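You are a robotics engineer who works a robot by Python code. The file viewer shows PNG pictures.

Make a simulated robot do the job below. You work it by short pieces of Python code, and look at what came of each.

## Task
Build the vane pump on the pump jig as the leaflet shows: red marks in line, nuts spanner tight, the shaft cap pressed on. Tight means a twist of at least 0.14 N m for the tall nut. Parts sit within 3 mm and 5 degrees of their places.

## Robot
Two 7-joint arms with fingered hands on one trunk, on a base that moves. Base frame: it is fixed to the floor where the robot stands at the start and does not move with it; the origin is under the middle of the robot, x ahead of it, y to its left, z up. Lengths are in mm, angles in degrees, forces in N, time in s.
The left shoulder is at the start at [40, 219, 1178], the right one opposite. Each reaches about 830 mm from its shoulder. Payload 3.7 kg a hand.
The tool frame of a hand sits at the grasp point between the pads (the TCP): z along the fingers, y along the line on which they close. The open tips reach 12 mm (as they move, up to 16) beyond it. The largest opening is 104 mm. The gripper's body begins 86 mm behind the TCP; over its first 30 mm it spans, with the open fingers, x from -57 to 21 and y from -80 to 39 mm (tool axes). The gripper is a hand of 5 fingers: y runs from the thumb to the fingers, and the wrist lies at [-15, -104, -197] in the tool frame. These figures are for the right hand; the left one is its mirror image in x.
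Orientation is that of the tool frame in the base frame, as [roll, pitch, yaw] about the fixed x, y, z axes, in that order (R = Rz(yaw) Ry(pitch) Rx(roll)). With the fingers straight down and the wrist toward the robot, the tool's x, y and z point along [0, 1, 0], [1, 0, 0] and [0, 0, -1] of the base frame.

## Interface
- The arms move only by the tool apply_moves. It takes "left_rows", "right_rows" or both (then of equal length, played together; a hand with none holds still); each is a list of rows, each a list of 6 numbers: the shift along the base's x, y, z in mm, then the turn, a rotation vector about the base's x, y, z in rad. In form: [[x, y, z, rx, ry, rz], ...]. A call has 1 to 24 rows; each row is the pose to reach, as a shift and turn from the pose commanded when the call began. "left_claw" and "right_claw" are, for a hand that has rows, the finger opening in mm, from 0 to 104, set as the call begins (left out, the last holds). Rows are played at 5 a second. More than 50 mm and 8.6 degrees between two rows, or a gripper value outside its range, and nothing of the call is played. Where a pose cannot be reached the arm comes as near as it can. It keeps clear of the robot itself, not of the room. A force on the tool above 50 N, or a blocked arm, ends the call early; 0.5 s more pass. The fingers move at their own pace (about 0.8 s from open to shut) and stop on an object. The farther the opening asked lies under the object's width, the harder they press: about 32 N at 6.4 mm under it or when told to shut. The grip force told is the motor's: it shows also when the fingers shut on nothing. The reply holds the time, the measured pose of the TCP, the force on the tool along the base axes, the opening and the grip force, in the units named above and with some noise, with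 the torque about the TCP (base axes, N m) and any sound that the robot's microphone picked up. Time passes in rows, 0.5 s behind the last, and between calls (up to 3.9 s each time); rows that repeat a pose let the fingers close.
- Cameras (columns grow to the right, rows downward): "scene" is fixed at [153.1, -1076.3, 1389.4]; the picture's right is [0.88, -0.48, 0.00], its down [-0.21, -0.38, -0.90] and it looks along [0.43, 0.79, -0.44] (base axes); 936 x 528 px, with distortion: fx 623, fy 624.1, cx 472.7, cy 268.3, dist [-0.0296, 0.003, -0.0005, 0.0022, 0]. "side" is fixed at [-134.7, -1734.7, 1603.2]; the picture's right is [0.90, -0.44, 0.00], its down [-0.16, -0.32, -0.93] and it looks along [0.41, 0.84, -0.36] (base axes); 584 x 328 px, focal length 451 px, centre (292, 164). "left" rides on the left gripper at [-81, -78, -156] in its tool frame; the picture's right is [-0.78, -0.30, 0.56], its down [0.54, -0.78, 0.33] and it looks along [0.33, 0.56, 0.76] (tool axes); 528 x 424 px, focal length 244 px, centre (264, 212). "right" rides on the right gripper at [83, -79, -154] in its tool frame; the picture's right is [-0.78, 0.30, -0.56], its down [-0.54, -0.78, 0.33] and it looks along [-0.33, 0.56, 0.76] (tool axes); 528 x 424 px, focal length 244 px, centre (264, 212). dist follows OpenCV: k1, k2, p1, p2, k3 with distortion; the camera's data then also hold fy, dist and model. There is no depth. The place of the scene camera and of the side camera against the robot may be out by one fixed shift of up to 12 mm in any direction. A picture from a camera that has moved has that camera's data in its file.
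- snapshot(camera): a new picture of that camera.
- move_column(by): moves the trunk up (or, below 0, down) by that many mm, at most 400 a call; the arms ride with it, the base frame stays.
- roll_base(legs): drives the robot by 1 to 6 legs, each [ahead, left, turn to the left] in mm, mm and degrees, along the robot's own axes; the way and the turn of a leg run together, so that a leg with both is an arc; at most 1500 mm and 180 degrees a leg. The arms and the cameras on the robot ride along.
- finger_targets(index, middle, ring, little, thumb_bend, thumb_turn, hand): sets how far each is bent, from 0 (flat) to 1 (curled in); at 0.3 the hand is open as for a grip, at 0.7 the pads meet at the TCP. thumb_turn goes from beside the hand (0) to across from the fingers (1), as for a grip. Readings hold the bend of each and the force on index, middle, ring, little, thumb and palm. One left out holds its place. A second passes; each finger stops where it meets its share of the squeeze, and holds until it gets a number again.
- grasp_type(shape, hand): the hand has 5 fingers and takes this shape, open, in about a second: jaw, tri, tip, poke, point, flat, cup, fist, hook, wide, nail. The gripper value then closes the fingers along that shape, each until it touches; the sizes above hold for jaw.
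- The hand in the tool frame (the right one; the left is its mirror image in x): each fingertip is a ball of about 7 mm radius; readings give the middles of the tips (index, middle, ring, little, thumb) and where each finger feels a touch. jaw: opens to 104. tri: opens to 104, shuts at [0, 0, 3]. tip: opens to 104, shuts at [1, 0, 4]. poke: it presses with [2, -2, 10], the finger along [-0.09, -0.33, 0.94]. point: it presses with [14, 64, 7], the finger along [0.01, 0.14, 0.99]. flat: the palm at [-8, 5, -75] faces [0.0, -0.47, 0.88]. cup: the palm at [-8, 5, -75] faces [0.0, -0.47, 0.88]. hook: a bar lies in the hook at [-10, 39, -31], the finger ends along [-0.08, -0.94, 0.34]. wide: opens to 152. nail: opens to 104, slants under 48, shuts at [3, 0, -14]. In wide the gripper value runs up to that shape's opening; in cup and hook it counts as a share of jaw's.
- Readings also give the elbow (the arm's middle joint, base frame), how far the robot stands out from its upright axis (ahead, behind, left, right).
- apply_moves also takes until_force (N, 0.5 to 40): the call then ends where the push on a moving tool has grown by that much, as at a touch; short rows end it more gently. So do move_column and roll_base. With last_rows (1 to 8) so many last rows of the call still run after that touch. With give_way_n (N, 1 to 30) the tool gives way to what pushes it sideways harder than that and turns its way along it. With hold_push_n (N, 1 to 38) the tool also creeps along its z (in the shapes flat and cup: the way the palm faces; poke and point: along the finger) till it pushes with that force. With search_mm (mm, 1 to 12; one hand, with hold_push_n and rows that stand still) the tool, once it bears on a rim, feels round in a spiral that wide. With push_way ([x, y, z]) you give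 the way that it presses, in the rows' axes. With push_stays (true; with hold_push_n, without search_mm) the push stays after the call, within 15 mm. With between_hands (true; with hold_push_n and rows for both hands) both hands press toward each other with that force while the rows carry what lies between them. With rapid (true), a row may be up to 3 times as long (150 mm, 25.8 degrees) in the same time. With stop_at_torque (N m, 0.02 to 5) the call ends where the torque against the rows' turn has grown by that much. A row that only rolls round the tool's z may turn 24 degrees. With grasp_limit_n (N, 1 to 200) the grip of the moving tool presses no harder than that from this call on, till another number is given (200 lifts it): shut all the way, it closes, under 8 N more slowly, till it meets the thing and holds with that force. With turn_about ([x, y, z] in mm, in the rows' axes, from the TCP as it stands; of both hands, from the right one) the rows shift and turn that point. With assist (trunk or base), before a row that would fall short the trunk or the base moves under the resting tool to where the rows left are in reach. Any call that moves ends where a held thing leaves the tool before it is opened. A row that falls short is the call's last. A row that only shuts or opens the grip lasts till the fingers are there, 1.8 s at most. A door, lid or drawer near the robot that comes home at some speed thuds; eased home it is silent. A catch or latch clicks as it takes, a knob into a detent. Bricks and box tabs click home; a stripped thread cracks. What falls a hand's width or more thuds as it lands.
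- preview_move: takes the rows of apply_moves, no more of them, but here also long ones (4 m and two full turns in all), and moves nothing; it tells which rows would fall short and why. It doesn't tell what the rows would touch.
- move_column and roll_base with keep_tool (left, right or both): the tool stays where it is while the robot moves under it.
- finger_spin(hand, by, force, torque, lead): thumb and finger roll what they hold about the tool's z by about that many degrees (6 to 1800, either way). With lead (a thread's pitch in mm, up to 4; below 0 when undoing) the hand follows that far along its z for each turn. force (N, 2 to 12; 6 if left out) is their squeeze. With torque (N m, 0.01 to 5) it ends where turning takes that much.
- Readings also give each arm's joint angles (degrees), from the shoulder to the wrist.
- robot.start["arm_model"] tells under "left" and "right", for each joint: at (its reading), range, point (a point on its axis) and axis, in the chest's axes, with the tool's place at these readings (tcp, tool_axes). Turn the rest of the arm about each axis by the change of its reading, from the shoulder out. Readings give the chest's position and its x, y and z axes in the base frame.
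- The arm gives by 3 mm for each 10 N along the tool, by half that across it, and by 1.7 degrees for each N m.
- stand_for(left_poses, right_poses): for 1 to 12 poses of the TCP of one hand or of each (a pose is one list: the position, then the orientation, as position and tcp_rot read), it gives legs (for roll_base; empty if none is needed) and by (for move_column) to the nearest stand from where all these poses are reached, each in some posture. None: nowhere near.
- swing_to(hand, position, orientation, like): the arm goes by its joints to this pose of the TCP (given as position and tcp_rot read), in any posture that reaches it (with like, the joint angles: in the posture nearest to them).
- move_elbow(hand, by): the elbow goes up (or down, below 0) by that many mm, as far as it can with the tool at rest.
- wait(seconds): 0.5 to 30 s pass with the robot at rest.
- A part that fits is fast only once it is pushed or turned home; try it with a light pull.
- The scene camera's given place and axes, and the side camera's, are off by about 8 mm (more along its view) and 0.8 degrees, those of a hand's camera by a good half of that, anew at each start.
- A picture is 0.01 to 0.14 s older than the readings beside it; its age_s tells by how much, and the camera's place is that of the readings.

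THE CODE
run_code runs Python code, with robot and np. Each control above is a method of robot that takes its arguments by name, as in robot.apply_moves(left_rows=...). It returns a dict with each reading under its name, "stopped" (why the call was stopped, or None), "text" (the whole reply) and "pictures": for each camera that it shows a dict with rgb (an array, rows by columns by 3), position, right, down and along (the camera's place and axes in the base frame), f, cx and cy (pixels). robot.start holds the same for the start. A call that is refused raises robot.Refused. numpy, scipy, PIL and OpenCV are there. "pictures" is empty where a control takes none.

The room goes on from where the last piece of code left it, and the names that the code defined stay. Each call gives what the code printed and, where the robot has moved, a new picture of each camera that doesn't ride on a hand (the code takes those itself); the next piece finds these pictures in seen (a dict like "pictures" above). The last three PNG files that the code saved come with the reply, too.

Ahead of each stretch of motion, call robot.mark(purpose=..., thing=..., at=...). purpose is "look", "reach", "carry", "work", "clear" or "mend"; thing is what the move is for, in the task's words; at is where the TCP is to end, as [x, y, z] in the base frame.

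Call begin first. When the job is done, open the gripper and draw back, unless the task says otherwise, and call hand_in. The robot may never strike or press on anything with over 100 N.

Request:
begin()

```text
The code runs in /workdir/runs/start0.
clock: 0.0
left_position: [424.9, -38.6, 1149.8]
left_tcp_rot: [-179.9, -0.2, 90.1]
left_ft_force: [0.5, -0.5, 0.0]
left_wrist_torque: [0.01, 0.01, 0.01]
left_width: 103.4
left_finger_force: 0.1
left_shape: jaw
left_bend: [0.3, 0.3, 0.3, 0.3, 0.3, 0.97]
left_finger forces: [0.0, 0.0, 0.1, 0.0, 0.1, 0.0]
left_fingertips: [[-6.3, 58.9, 3.2], [10.7, 58.3, 3.7], [27.5, 60.4, -0.4], [43.0, 56.6, -18.2], [0.0, -59.0, 2.2]]
left_joint angles: [111.7, 12.3, -79.7, 104.4, 77.1, -100.2, 89.7]
left_elbow: [328.0, 269.7, 1296.3]
right_position: [341.4, -454.1, 1213.1]
right_tcp_rot: [-179.9, -0.1, 90.1]
right_ft_force: [0.4, -0.5, 0.2]
right_wrist_torque: [0.01, -0.01, 0.03]
right_width: 103.7
right_finger_force: 0.1
right_shape: jaw
right_bend: [0.3, 0.3, 0.3, 0.3, 0.3, 0.97]
right_finger forces: [0.1, 0.1, 0.1, 0.0, 0.0, 0.0]
right_fingertips: [[6.1, 57.3, 2.6], [-10.9, 59.2, 3.6], [-28.2, 58.5, 0.4], [-43.5, 56.6, -18.3], [-0.1, -58.5, 2.3]]
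right_joint angles: [48.6, 95.2, -2.5, 107.7, 97.6, -97.1, 17.5]
right_elbow: [29.9, -532.4, 1211.9]
trunk travel left (down, up): [-415.0, 56.0]
robot x, y, heading: [-1.9, -0.4, -0.3]
stands out: [501.0, 334.0, 321.0, 600.0]
chest position: [1.8, -2.5, 1176.3]
chest axes: [[1.0, 0.0, -0.0013], [0.0, 1.0, 0.0022], [0.0013, -0.0022, 1.0]]
at 0 s; pictures: scene, side
```

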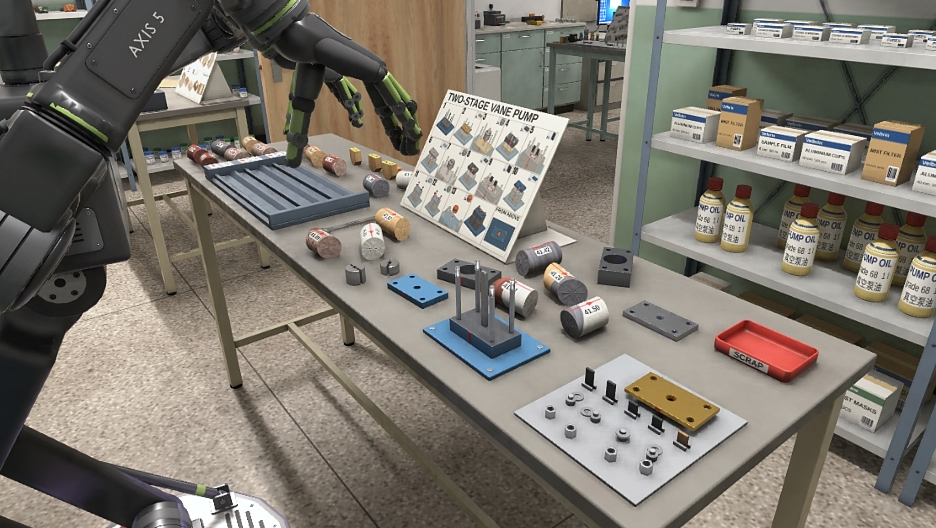

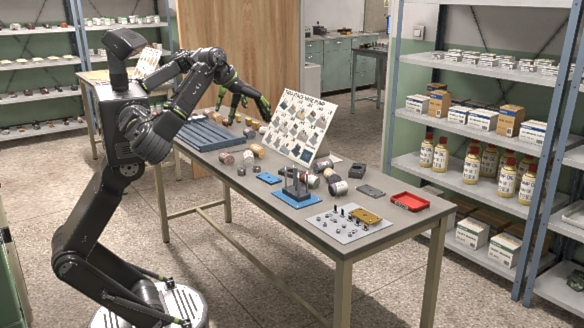

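```python
from PIL import Image
import cv2, json
print(robot.start.keys())
for k,v in robot.start.items():
    if k not in('pictures','text'): print(k, v)
P=robot.start['pictures']
for k,v in P.items():
    print(k,{a:b for a,b in v.items() if a!='rgb'})
def save(img,name,scale=1,box=None):
    im=Image.fromarray(np.asarray(img).astype(np.uint8))
    if box: im=im.crop(box)
    if scale!=1: im=im.resize((int(im.width*scale),int(im.height*scale)),Image.BICUBIC)
    im.save(name)
L=robot.snapshot(camera='left'); R=robot.snapshot(camera='right')
print(L.keys())
save(P['scene']['rgb'],'a.png',5,(390,80,590,270))
save(L['pictures']['left']['rgb'],'l.png',2)
save(R['pictures']['right']['rgb'],'r.png',2)
```

```text
dict_keys(['stopped', 'text', 'clock', 'left_position', 'left_tcp_rot', 'left_ft_force', 'left_wrist_torque', 'left_width', 'left_finger_force', 'left_shape', 'left_bend', 'left_finger forces', 'left_fingertips', 'left_joint angles', 'left_elbow', 'right_position', 'right_tcp_rot', 'right_ft_force', 'right_wrist_torque', 'right_width', 'right_finger_force', 'right_shape', 'right_bend', 'right_finger forces', 'right_fingertips', 'right_joint angles', 'right_elbow', 'trunk travel left (down, up)', 'robot x, y, heading', 'stands out', 'chest position', 'chest axes', 'pictures', 'arm_model'])
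stopped None
clock 0.0
left_position [424.9, -38.6, 1149.8]
left_tcp_rot [-179.9, -0.2, 90.1]
left_ft_force [0.5, -0.5, 0.0]
left_wrist_torque [0.01, 0.01, 0.01]
left_width 103.4
left_finger_force 0.1
left_shape jaw
left_bend [0.3, 0.3, 0.3, 0.3, 0.3, 0.97]
left_finger forces [0.0, 0.0, 0.1, 0.0, 0.1, 0.0]
left_fingertips [[-6.3, 58.9, 3.2], [10.7, 58.3, 3.7], [27.5, 60.4, -0.4], [43.0, 56.6, -18.2], [0.0, -59.0, 2.2]]
left_joint angles [111.7, 12.3, -79.7, 104.4, 77.1, -100.2, 89.7]
left_elbow [328.0, 269.7, 1296.3]
right_position [341.4, -454.1, 1213.1]
right_tcp_rot [-179.9, -0.1, 90.1]
right_ft_force [0.4, -0.5, 0.2]
right_wrist_torque [0.01, -0.01, 0.03]
right_width 103.7
right_finger_force 0.1
right_shape jaw
right_bend [0.3, 0.3, 0.3, 0.3, 0.3, 0.97]
right_finger forces [0.1, 0.1, 0.1, 0.0, 0.0, 0.0]
right_fingertips [[6.1, 57.3, 2.6], [-10.9, 59.2, 3.6], [-28.2, 58.5, 0.4], [-43.5, 56.6, -18.3], [-0.1, -58.5, 2.3]]
right_joint angles [48.6, 95.2, -2.5, 107.7, 97.6, -97.1, 17.5]
right_elbow [29.9, -532.4, 1211.9]
trunk travel left (down, up) [-415.0, 56.0]
robot x, y, heading [-1.9, -0.4, -0.3]
stands out [501.0, 334.0, 321.0, 600.0]
chest position [1.8, -2.5, 1176.3]
chest axes [[1.0, 0.0, -0.0013], [0.0, 1.0, 0.0022], [0.0013, -0.0022, 1.0]]
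arm_model {'left': {'at': [111.68, 12.33, -79.66, 104.42, 77.06, -100.22, 89.66], 'range': [[-66.0, 170.0], [-23.0, 147.0], [-147.0, 147.0], [2.0, 144.0], [-164.0, 164.0], [-115.0, 115.0], [-172.0, 172.0]], 'point': [[38.5, 153.2, 0.3], [38.5, 221.7, 0.2], [124.9, 242.1, 34.6], [328.9, 270.5, 119.8], [337.7, 177.7, 141.9], [317.5, -18.2, 171.6], [350.6, -18.3, 127.7]], 'axis': [[0.0, -1.0, 0.0022], [-0.3705, 0.002, 0.9288], [-0.9074, -0.2143, -0.3615], [0.4001, -0.1772, -0.8992], [0.1013, 0.9837, -0.1488], [-0.7981, -0.0089, -0.6024], [-0.6024, 0.0024, 0.7982]], 'slides': [False, False, False, False, False, False, False], 'tcp': [422.1, -33.8, -25.5], 'tool_axes': [[-0.001, 1.0, -0.0038], [1.0, 0.001, 0.0008], [0.0008, -0.0038, -1.0]]}, 'right': {'at': [48.65, 95.2, -2.52, 107.67, 97.63, -97.14, 17.46], 'range': [[-66.0, 170.0], [-23.0, 147.0], [-147.0, 147.0], [2.0, 144.0], [-164.0, 164.0], [-115.0, 115.0], [-172.0, 172.0]], 'point': [[38.5, -148.1, 1.0], [38.5, -216.6, 1.1], [32.0, -311.3, 7.0], [30.8, -532.5, 35.2], [97.4, -523.4, 103.5], [232.8, -463.6, 236.6], [266.0, -463.8, 192.8]], 'axis': [[0.0, -1.0, 0.0022], [-0.6598, -0.0016, -0.7515], [-0.0682, -0.9957, 0.062], [-0.7186, 0.0921, 0.6893], [0.6801, 0.3, 0.6689], [0.2393, -0.9533, 0.1842], [0.603, -0.0027, -0.7977]], 'slides': [False, False, False, False, False, False, False], 'tcp': [337.5, -449.3, 39.5], 'tool_axes': [[0.0, 1.0, -0.0034], [1.0, 0.0, 0.0015], [0.0015, -0.0034, -1.0]]}}
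scene {'position': array([  153.1, -1076.3,  1389.4]), 'right': array([ 0.8787, -0.4774,  0.    ]), 'down': array([-0.2089, -0.3845, -0.8992]), 'along': array([ 0.4293,  0.7901, -0.4375]), 'f': 623.0, 'cx': 472.7, 'cy': 268.3, 'fy': 624.1, 'dist': array([-0.0296,  0.003 , -0.0005,  0.0022,  0.    ]), 'model': 'radial', 'age_s': 0.121}
right {'position': array([ 260.8, -372. , 1368.9]), 'right': array([ 0.2973, -0.7765,  0.5555]), 'down': array([-0.7775, -0.5346, -0.3312]), 'along': array([ 0.5542, -0.3335, -0.7627]), 'f': 244.5, 'cx': 264.0, 'cy': 212.0, 'age_s': 0.021}
left {'position': array([ 348.1, -121.8, 1305.7]), 'right': array([-0.2966, -0.7762, -0.5564]), 'down': array([-0.777 ,  0.5349, -0.3319]), 'along': array([ 0.5552,  0.334 , -0.7617]), 'f': 244.5, 'cx': 264.0, 'cy': 212.0, 'age_s': 0.023}
side {'position': array([ -134.7, -1734.7,  1603.2]), 'right': array([ 0.8986, -0.4388,  0.    ]), 'down': array([-0.1585, -0.3246, -0.9325]), 'along': array([ 0.4092,  0.8379, -0.3612]), 'f': 450.6, 'cx': 292.0, 'cy': 164.0, 'age_s': 0.109}
dict_keys(['stopped', 'text', 'taken', 'pictures'])
at 0 s; pictures: a.png, l.png, r.png
```

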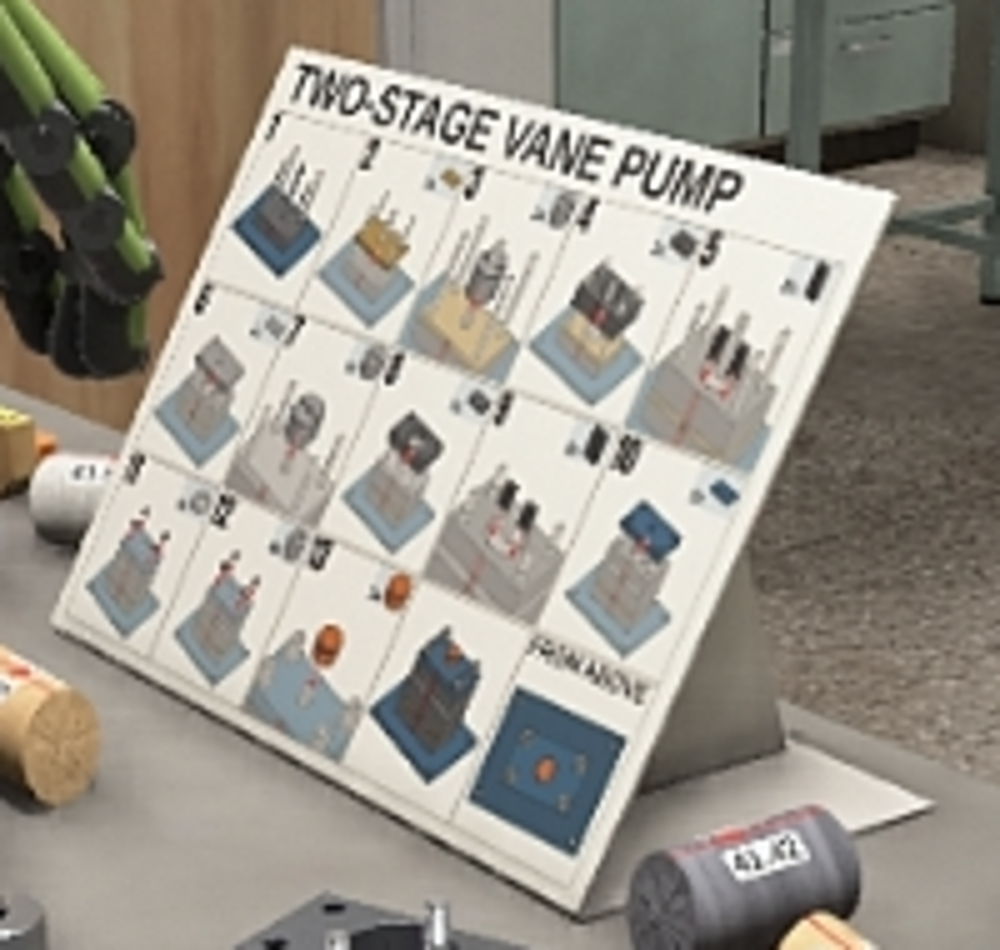

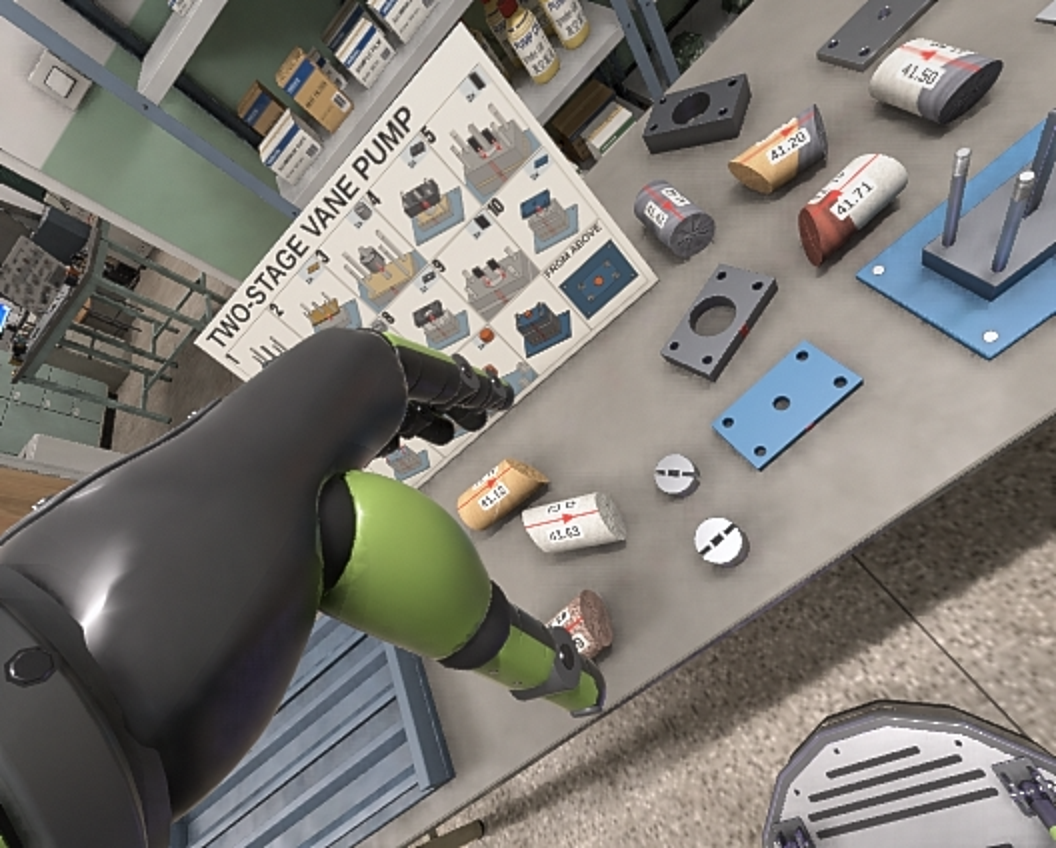

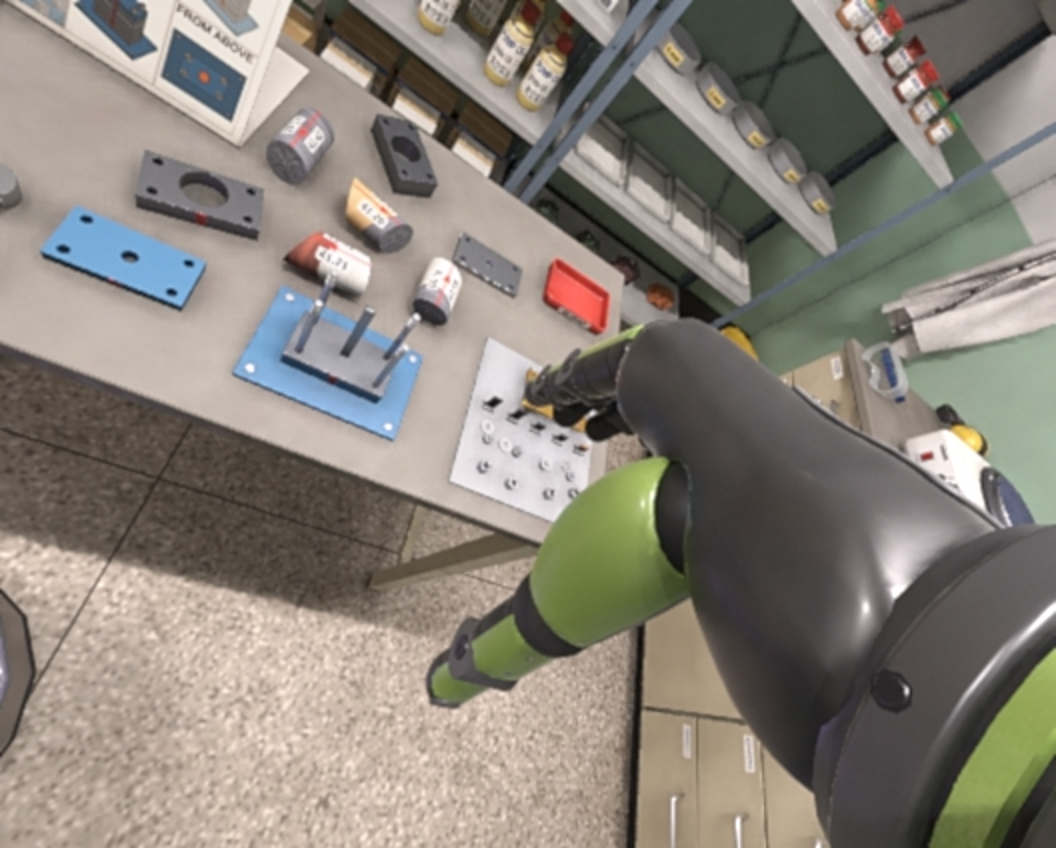

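```python
def snap(cam,n=6):
    ims=[];d=None
    for i in range(n):
        d=robot.snapshot(camera=cam)['pictures'][cam]; ims.append(d['rgb'].astype(np.float32))
    d=dict(d); d['rgb']=np.mean(ims,0); return d
def save(img,name,scale=1,box=None):
    im=Image.fromarray(np.clip(np.asarray(img),0,255).astype(np.uint8))
    if box: im=im.crop(box)
    if scale!=1: im=im.resize((int(im.width*scale),int(im.height*scale)),Image.LANCZOS)
    im.save(name)
S0=snap('scene',10); L0=snap('left',10); R0=snap('right',10); D0=snap('side',10)
save(S0['rgb'],'a.png',5,(500,330,780,520))
save(S0['rgb'],'b.png',5,(330,230,590,390))
save(S0['rgb'],'c.png',6,(280,130,460,270))
```

```text
at 0 s; pictures: a.png, b.png, c.png
```

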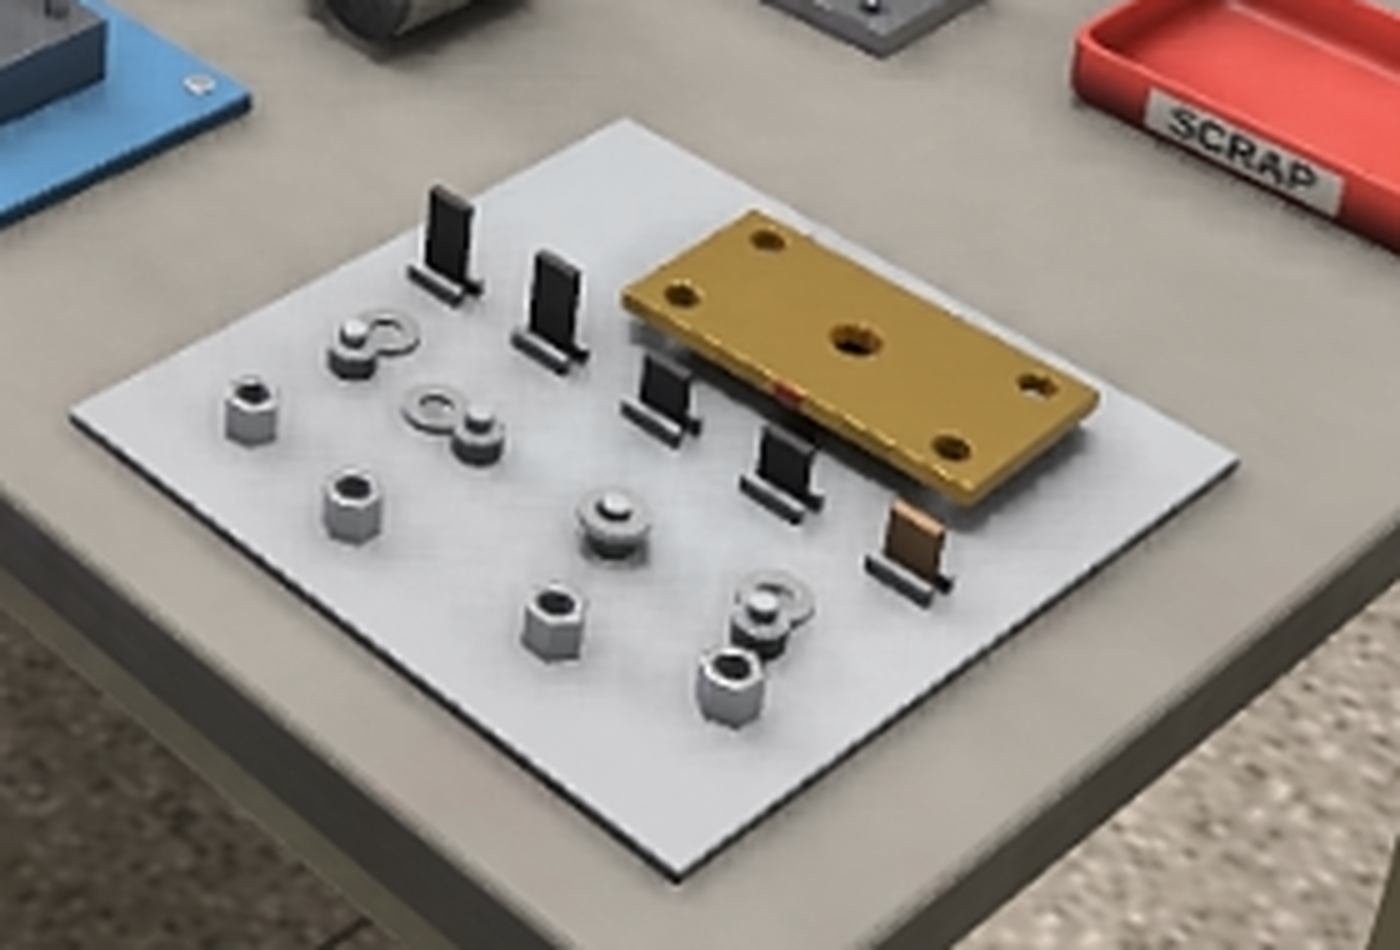

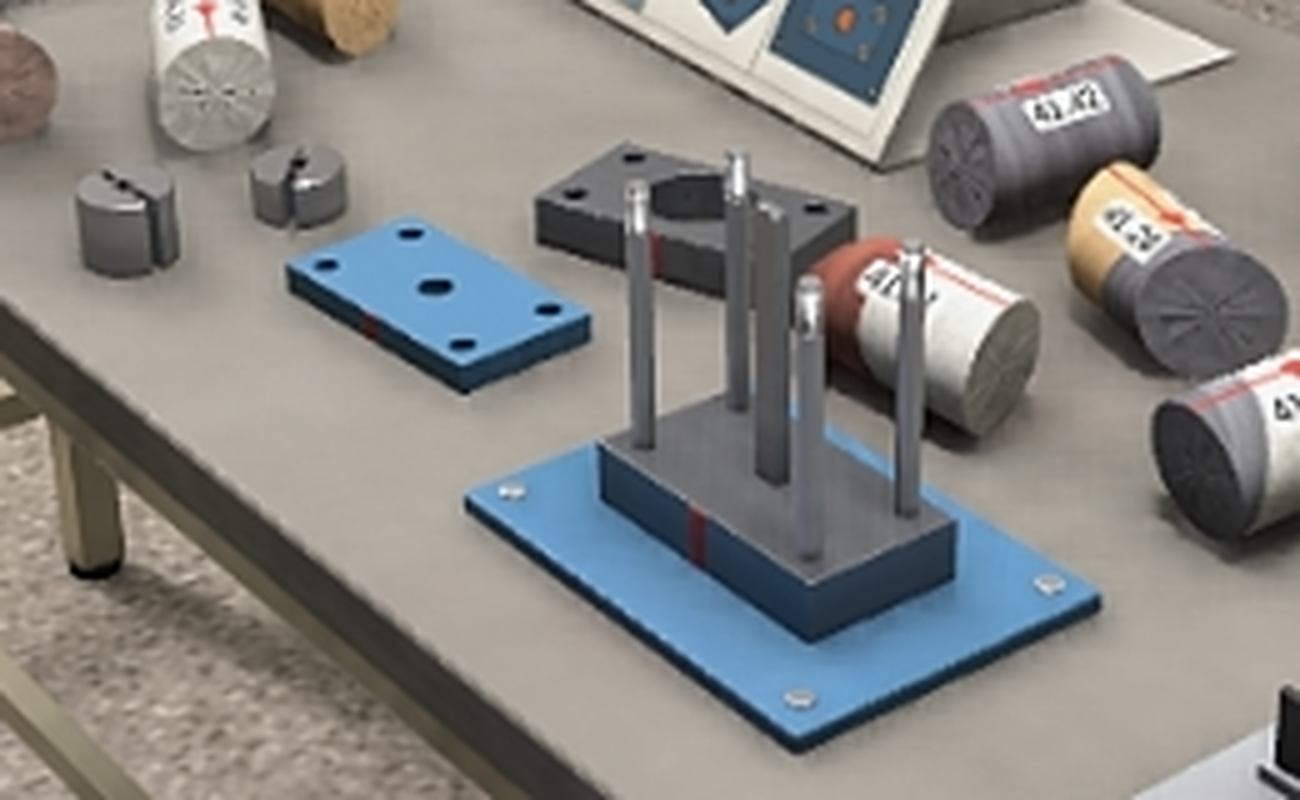

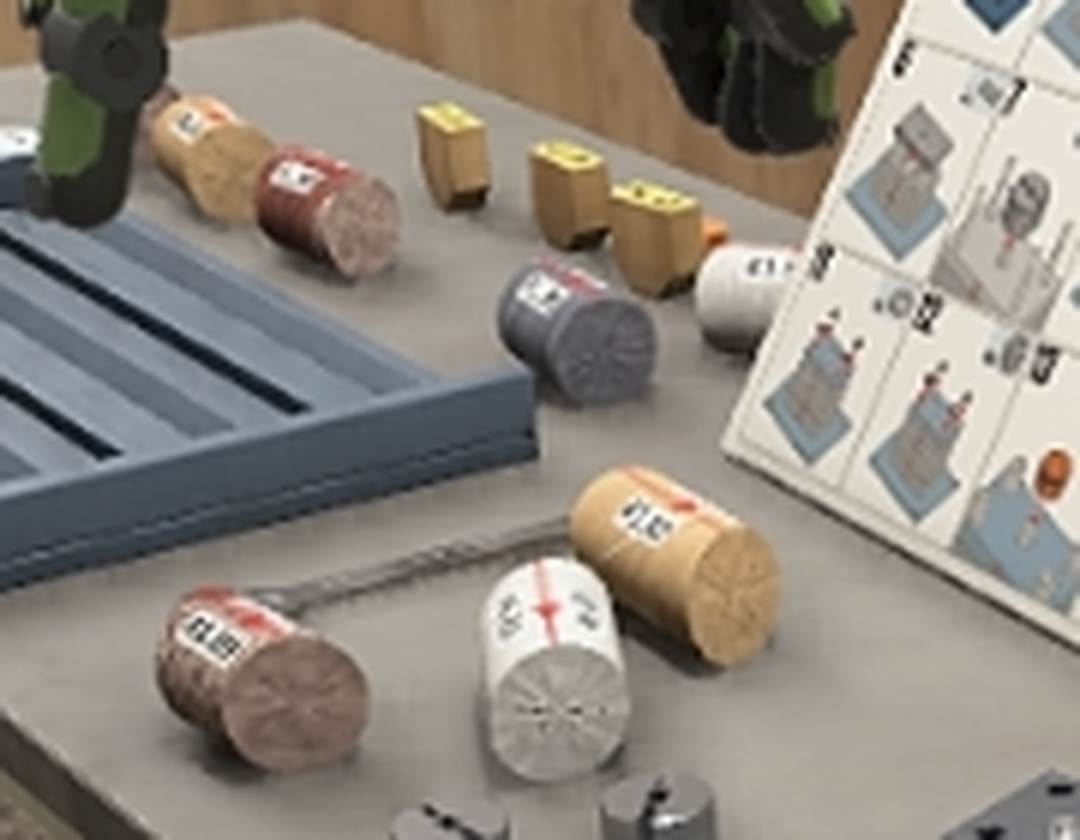

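```python
from scipy.spatial.transform import Rotation as Rot
from scipy.optimize import least_squares
def proj(c,X):
    X=np.atleast_2d(np.asarray(X,float)); d=X-c['position']
    z=d@c['along']; x=d@c['right']/z; y=d@c['down']/z
    if 'dist' in c:
        k1,k2,p1,p2,k3=c['dist']; r2=x*x+y*y; g=1+k1*r2+k2*r2**2+k3*r2**3
        x,y=x*g+2*p1*x*y+p2*(r2+2*x*x), y*g+p1*(r2+2*y*y)+2*p2*x*y
    return np.stack([c['f']*x+c['cx'],c.get('fy',c['f'])*y+c['cy']],1)
def ray(c,uv):
    x=(uv[0]-c['cx'])/c['f']; y=(uv[1]-c['cy'])/c.get('fy',c['f'])
    if 'dist' in c:
        K=np.array([[c['f'],0,c['cx']],[0,c['fy'],c['cy']],[0,0,1]])
        x,y=cv2.undistortPoints(np.array([[uv]],float),K,np.array(c['dist']))[0,0]
    d=c['along']+x*c['right']+y*c['down']; return d/np.linalg.norm(d)
def onz(c,uv,z):
    d=ray(c,uv); return c['position']+d*(z-c['position'][2])/d[2]
def tri(obs):
    A=np.zeros((3,3));b=np.zeros(3)
    for c,uv in obs:
        d=ray(c,uv);M=np.eye(3)-np.outer(d,d);A+=M;b+=M@c['position']
    X=np.linalg.solve(A,b)
    return X,[np.round(proj(c,X)[0]-uv,1) for c,uv in obs]
def warp(img,src,W,H):
    M=cv2.getPerspectiveTransform(np.float32(src),np.float32([[0,0],[W,0],[W,H],[0,H]]))
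    return cv2.warpPerspective(img.astype(np.float32),M,(W,H),flags=cv2.INTER_LANCZOS4)
a=warp(S0['rgb'],[(390+292/5-.5,80+47/5-.5),(390+895/5-.5,80+192/5-.5),(390+580/5-.5,80+912/5-.5),(390+50/5-.5,80+625/5-.5)],1400,1000)
save(a,'a.png')
X,e=tri([(S0,(390+895/5-.5,80+192/5-.5)),(L0,(464/2-.5,24/2-.5))]);print(X,e)
X,e=tri([(S0,(390+292/5-.5,80+47/5-.5)),(L0,(194/2-.5,342/2-.5))]);print(X,e)
X,e=tri([(S0,(390+580/5-.5,80+912/5-.5)),(L0,(658/2-.5,281/2-.5)),(R0,(238/2-.5,145/2-.5))]);print(X,e)
save(L0['rgb'],'b.png',5,(90,0,340,250))
save(R0['rgb'],'c.png',4,(0,0,330,280))
```

```text
[ 877.32655426 -122.41044144 1128.40450359] [array([-0.2,  0.6]), array([-0.5, -0.7])]
[ 835.1223171   302.97136221 1124.93208982] [array([ 0.4, -1.4]), array([1.4, 1. ])]
[ 731.36787413 -133.337716    863.14542871] [array([-3.3,  1.2]), array([-1.1,  1.7]), array([ 4.7, -0.6])]
at 0 s; pictures: a.png, b.png, c.png
```

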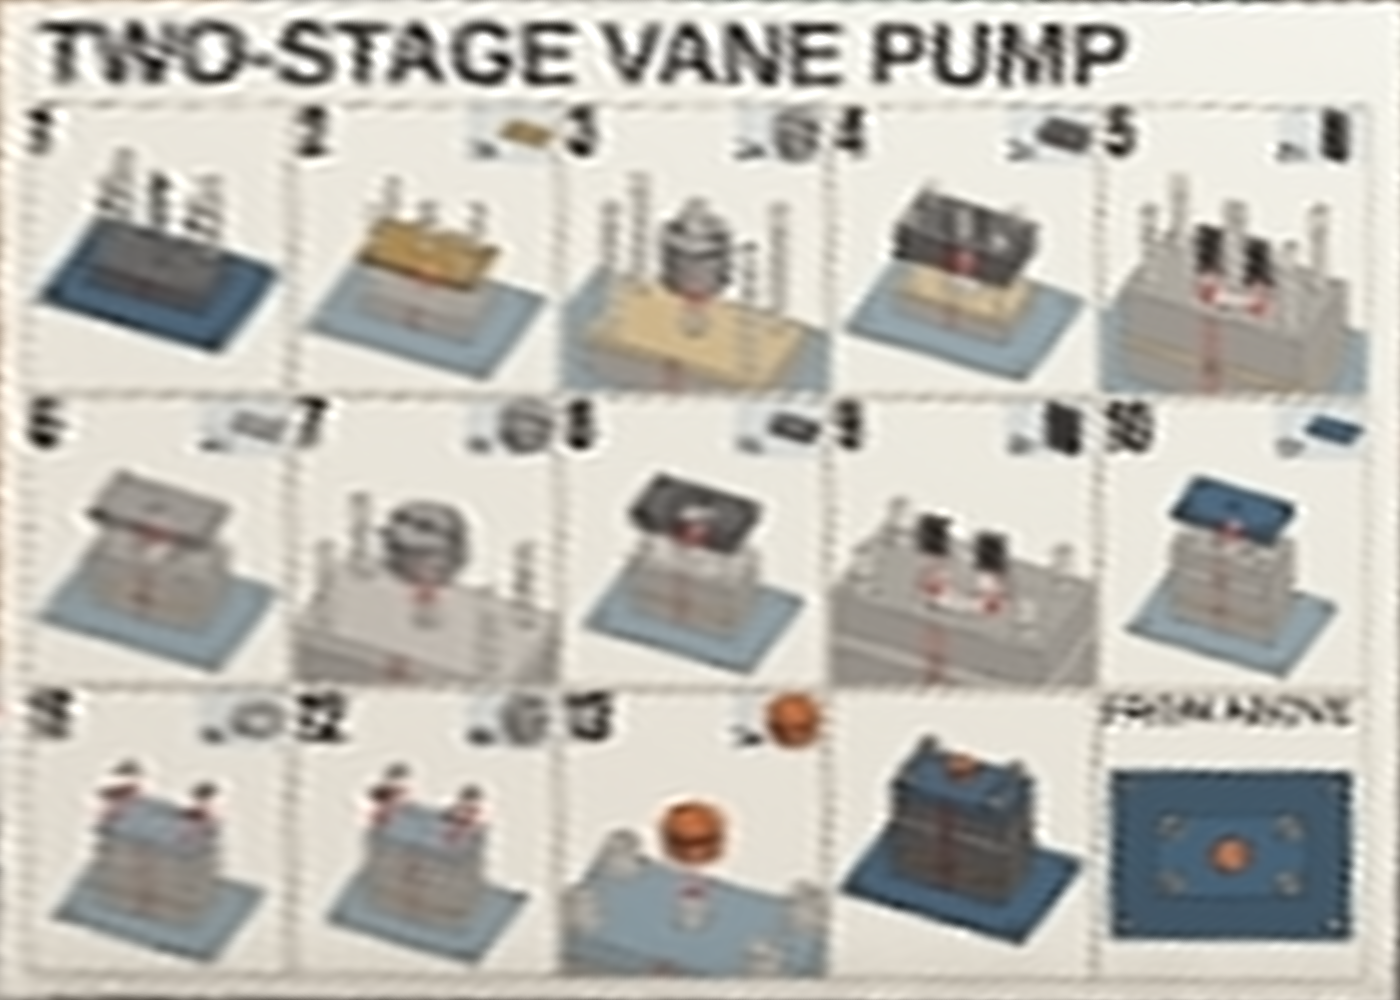

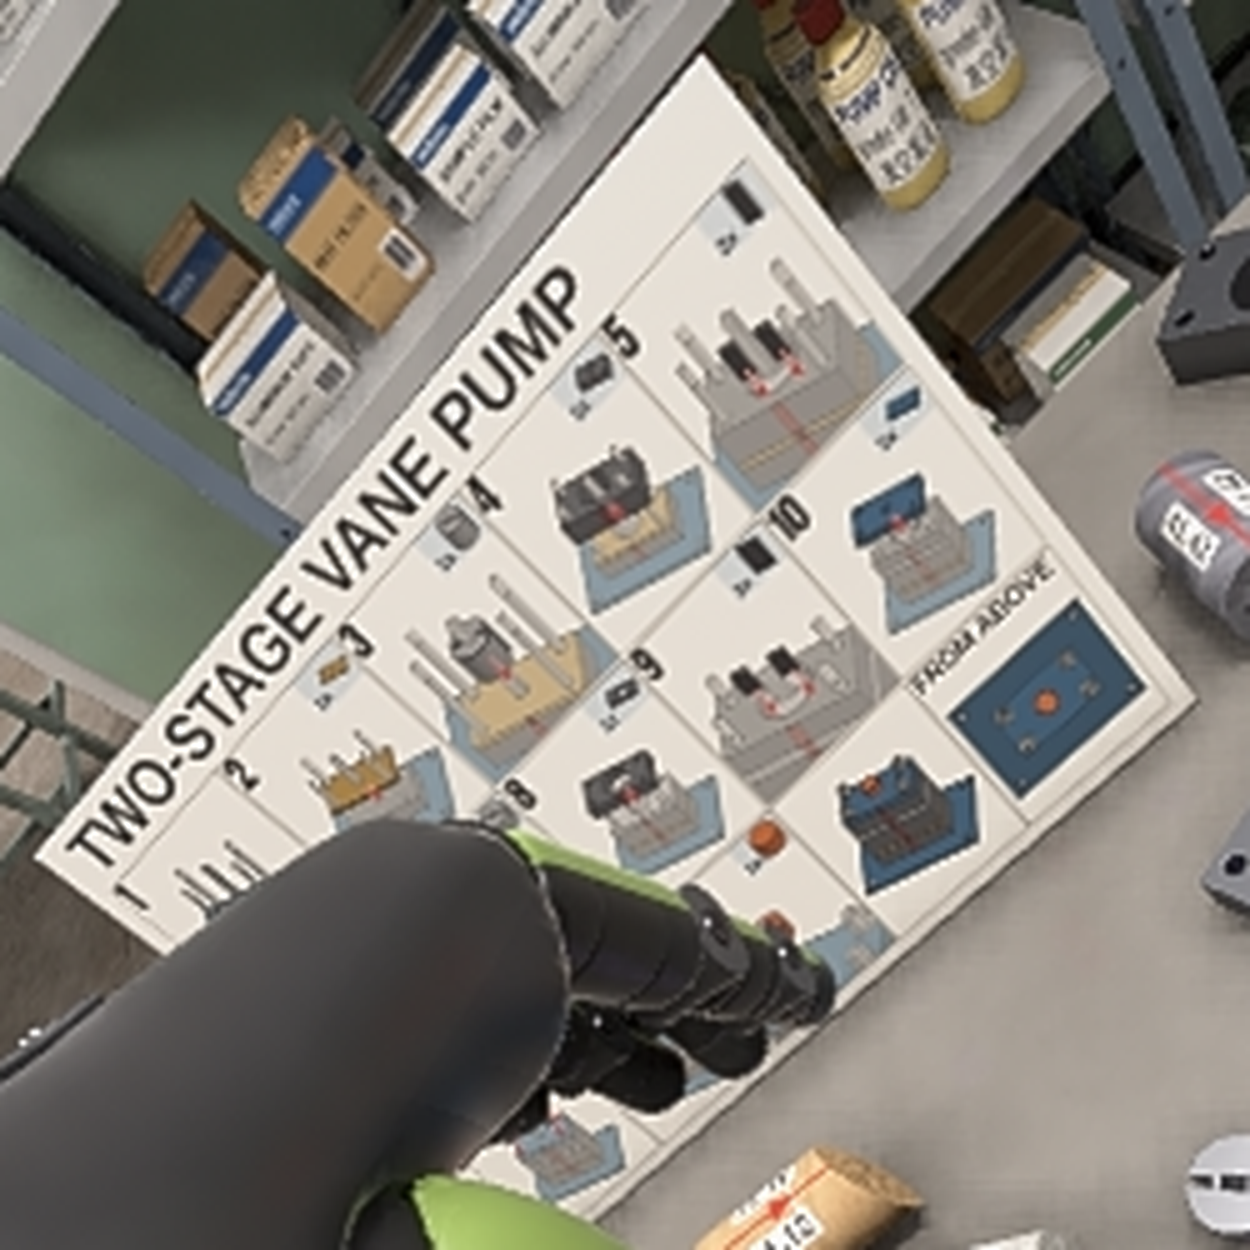

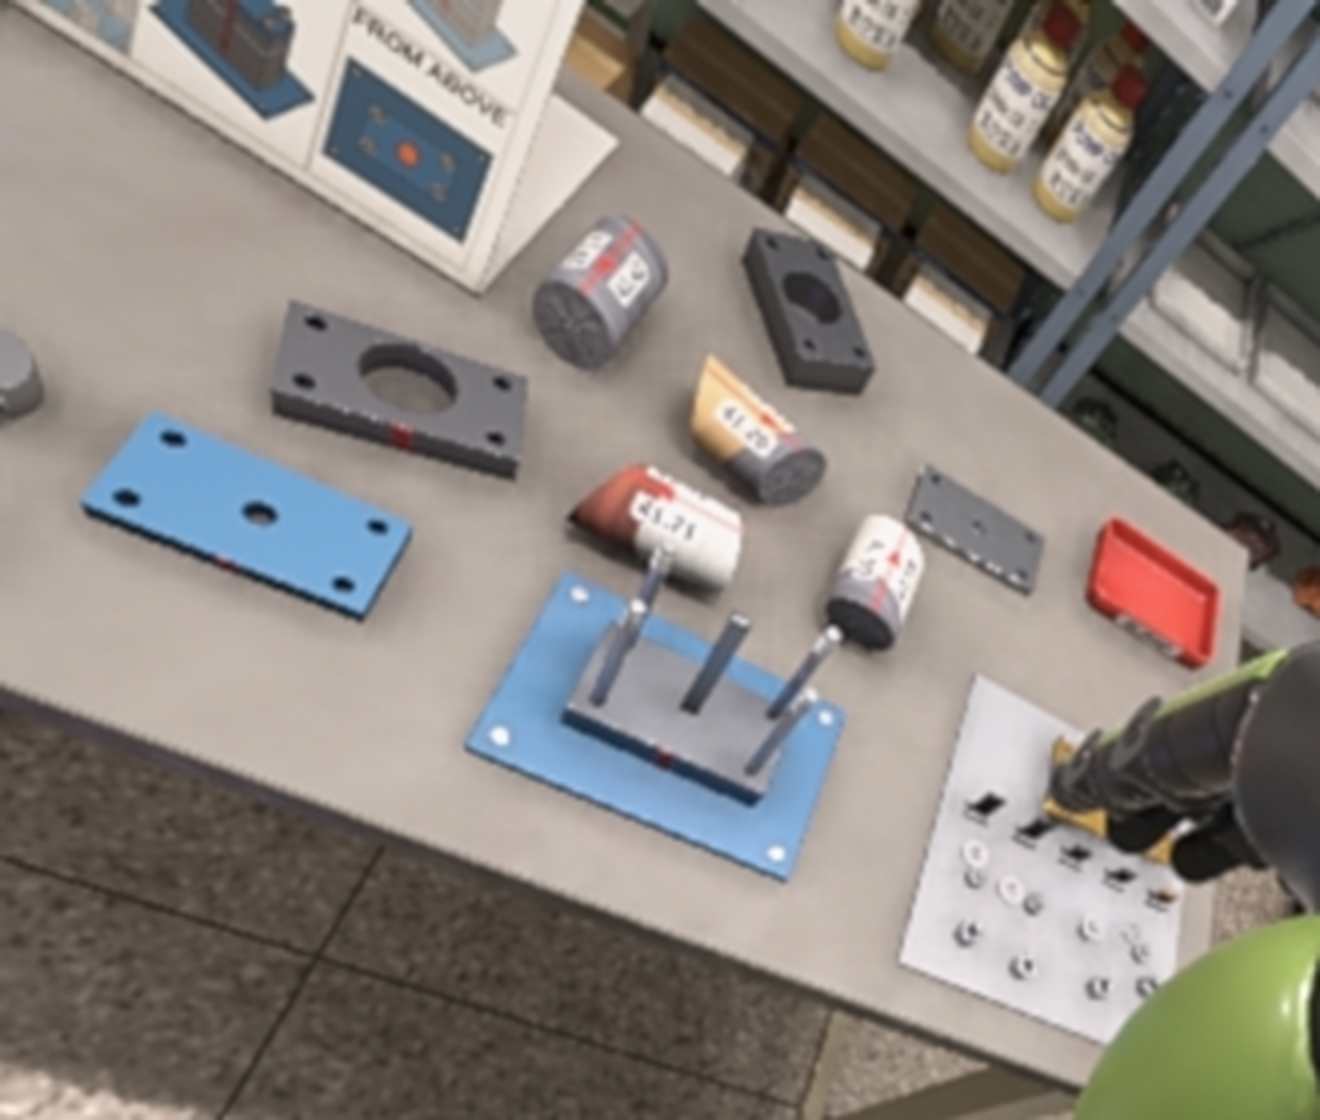

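```python
from PIL import ImageDraw
def crop(c,box,s,name=None,pts=None,grid=10,gain=1.0,gamma=1.0):
    img=np.clip(c['rgb']*gain,0,255); img=255*(img/255)**gamma
    im=Image.fromarray(img.astype(np.uint8)).crop(box); im=im.resize((int(im.width*s),int(im.height*s)),Image.BICUBIC)
    d=ImageDraw.Draw(im)
    if grid:
        for u in range((box[0]//grid+1)*grid,box[2],grid):
            x=(u-box[0]+.5)*s; d.line([(x,0),(x,8)],fill=(255,255,0)); d.text((x+2,8),str(u),fill=(255,255,0))
        for v in range((box[1]//grid+1)*grid,box[3],grid):
            y=(v-box[1]+.5)*s; d.line([(0,y),(8,y)],fill=(255,255,0)); d.text((10,y-5),str(v),fill=(255,255,0))
    if pts is not None:
        for p in np.atleast_2d(pts):
            x=(p[0]-box[0]+.5)*s;y=(p[1]-box[1]+.5)*s; d.ellipse([x-1.5,y-1.5,x+1.5,y+1.5],fill=(255,0,255))
    if name: im.save(name)
    return im
def px(box,s,x,y): return (box[0]+x/s-.5,box[1]+y/s-.5)
crop(L0,(310,0,528,300),5,'a.png')
crop(S0,(500,220,830,400),4,'b.png')
crop(D0,(170,100,450,270),5,'c.png')
```

```text
at 0 s; pictures: a.png, b.png, c.png
```

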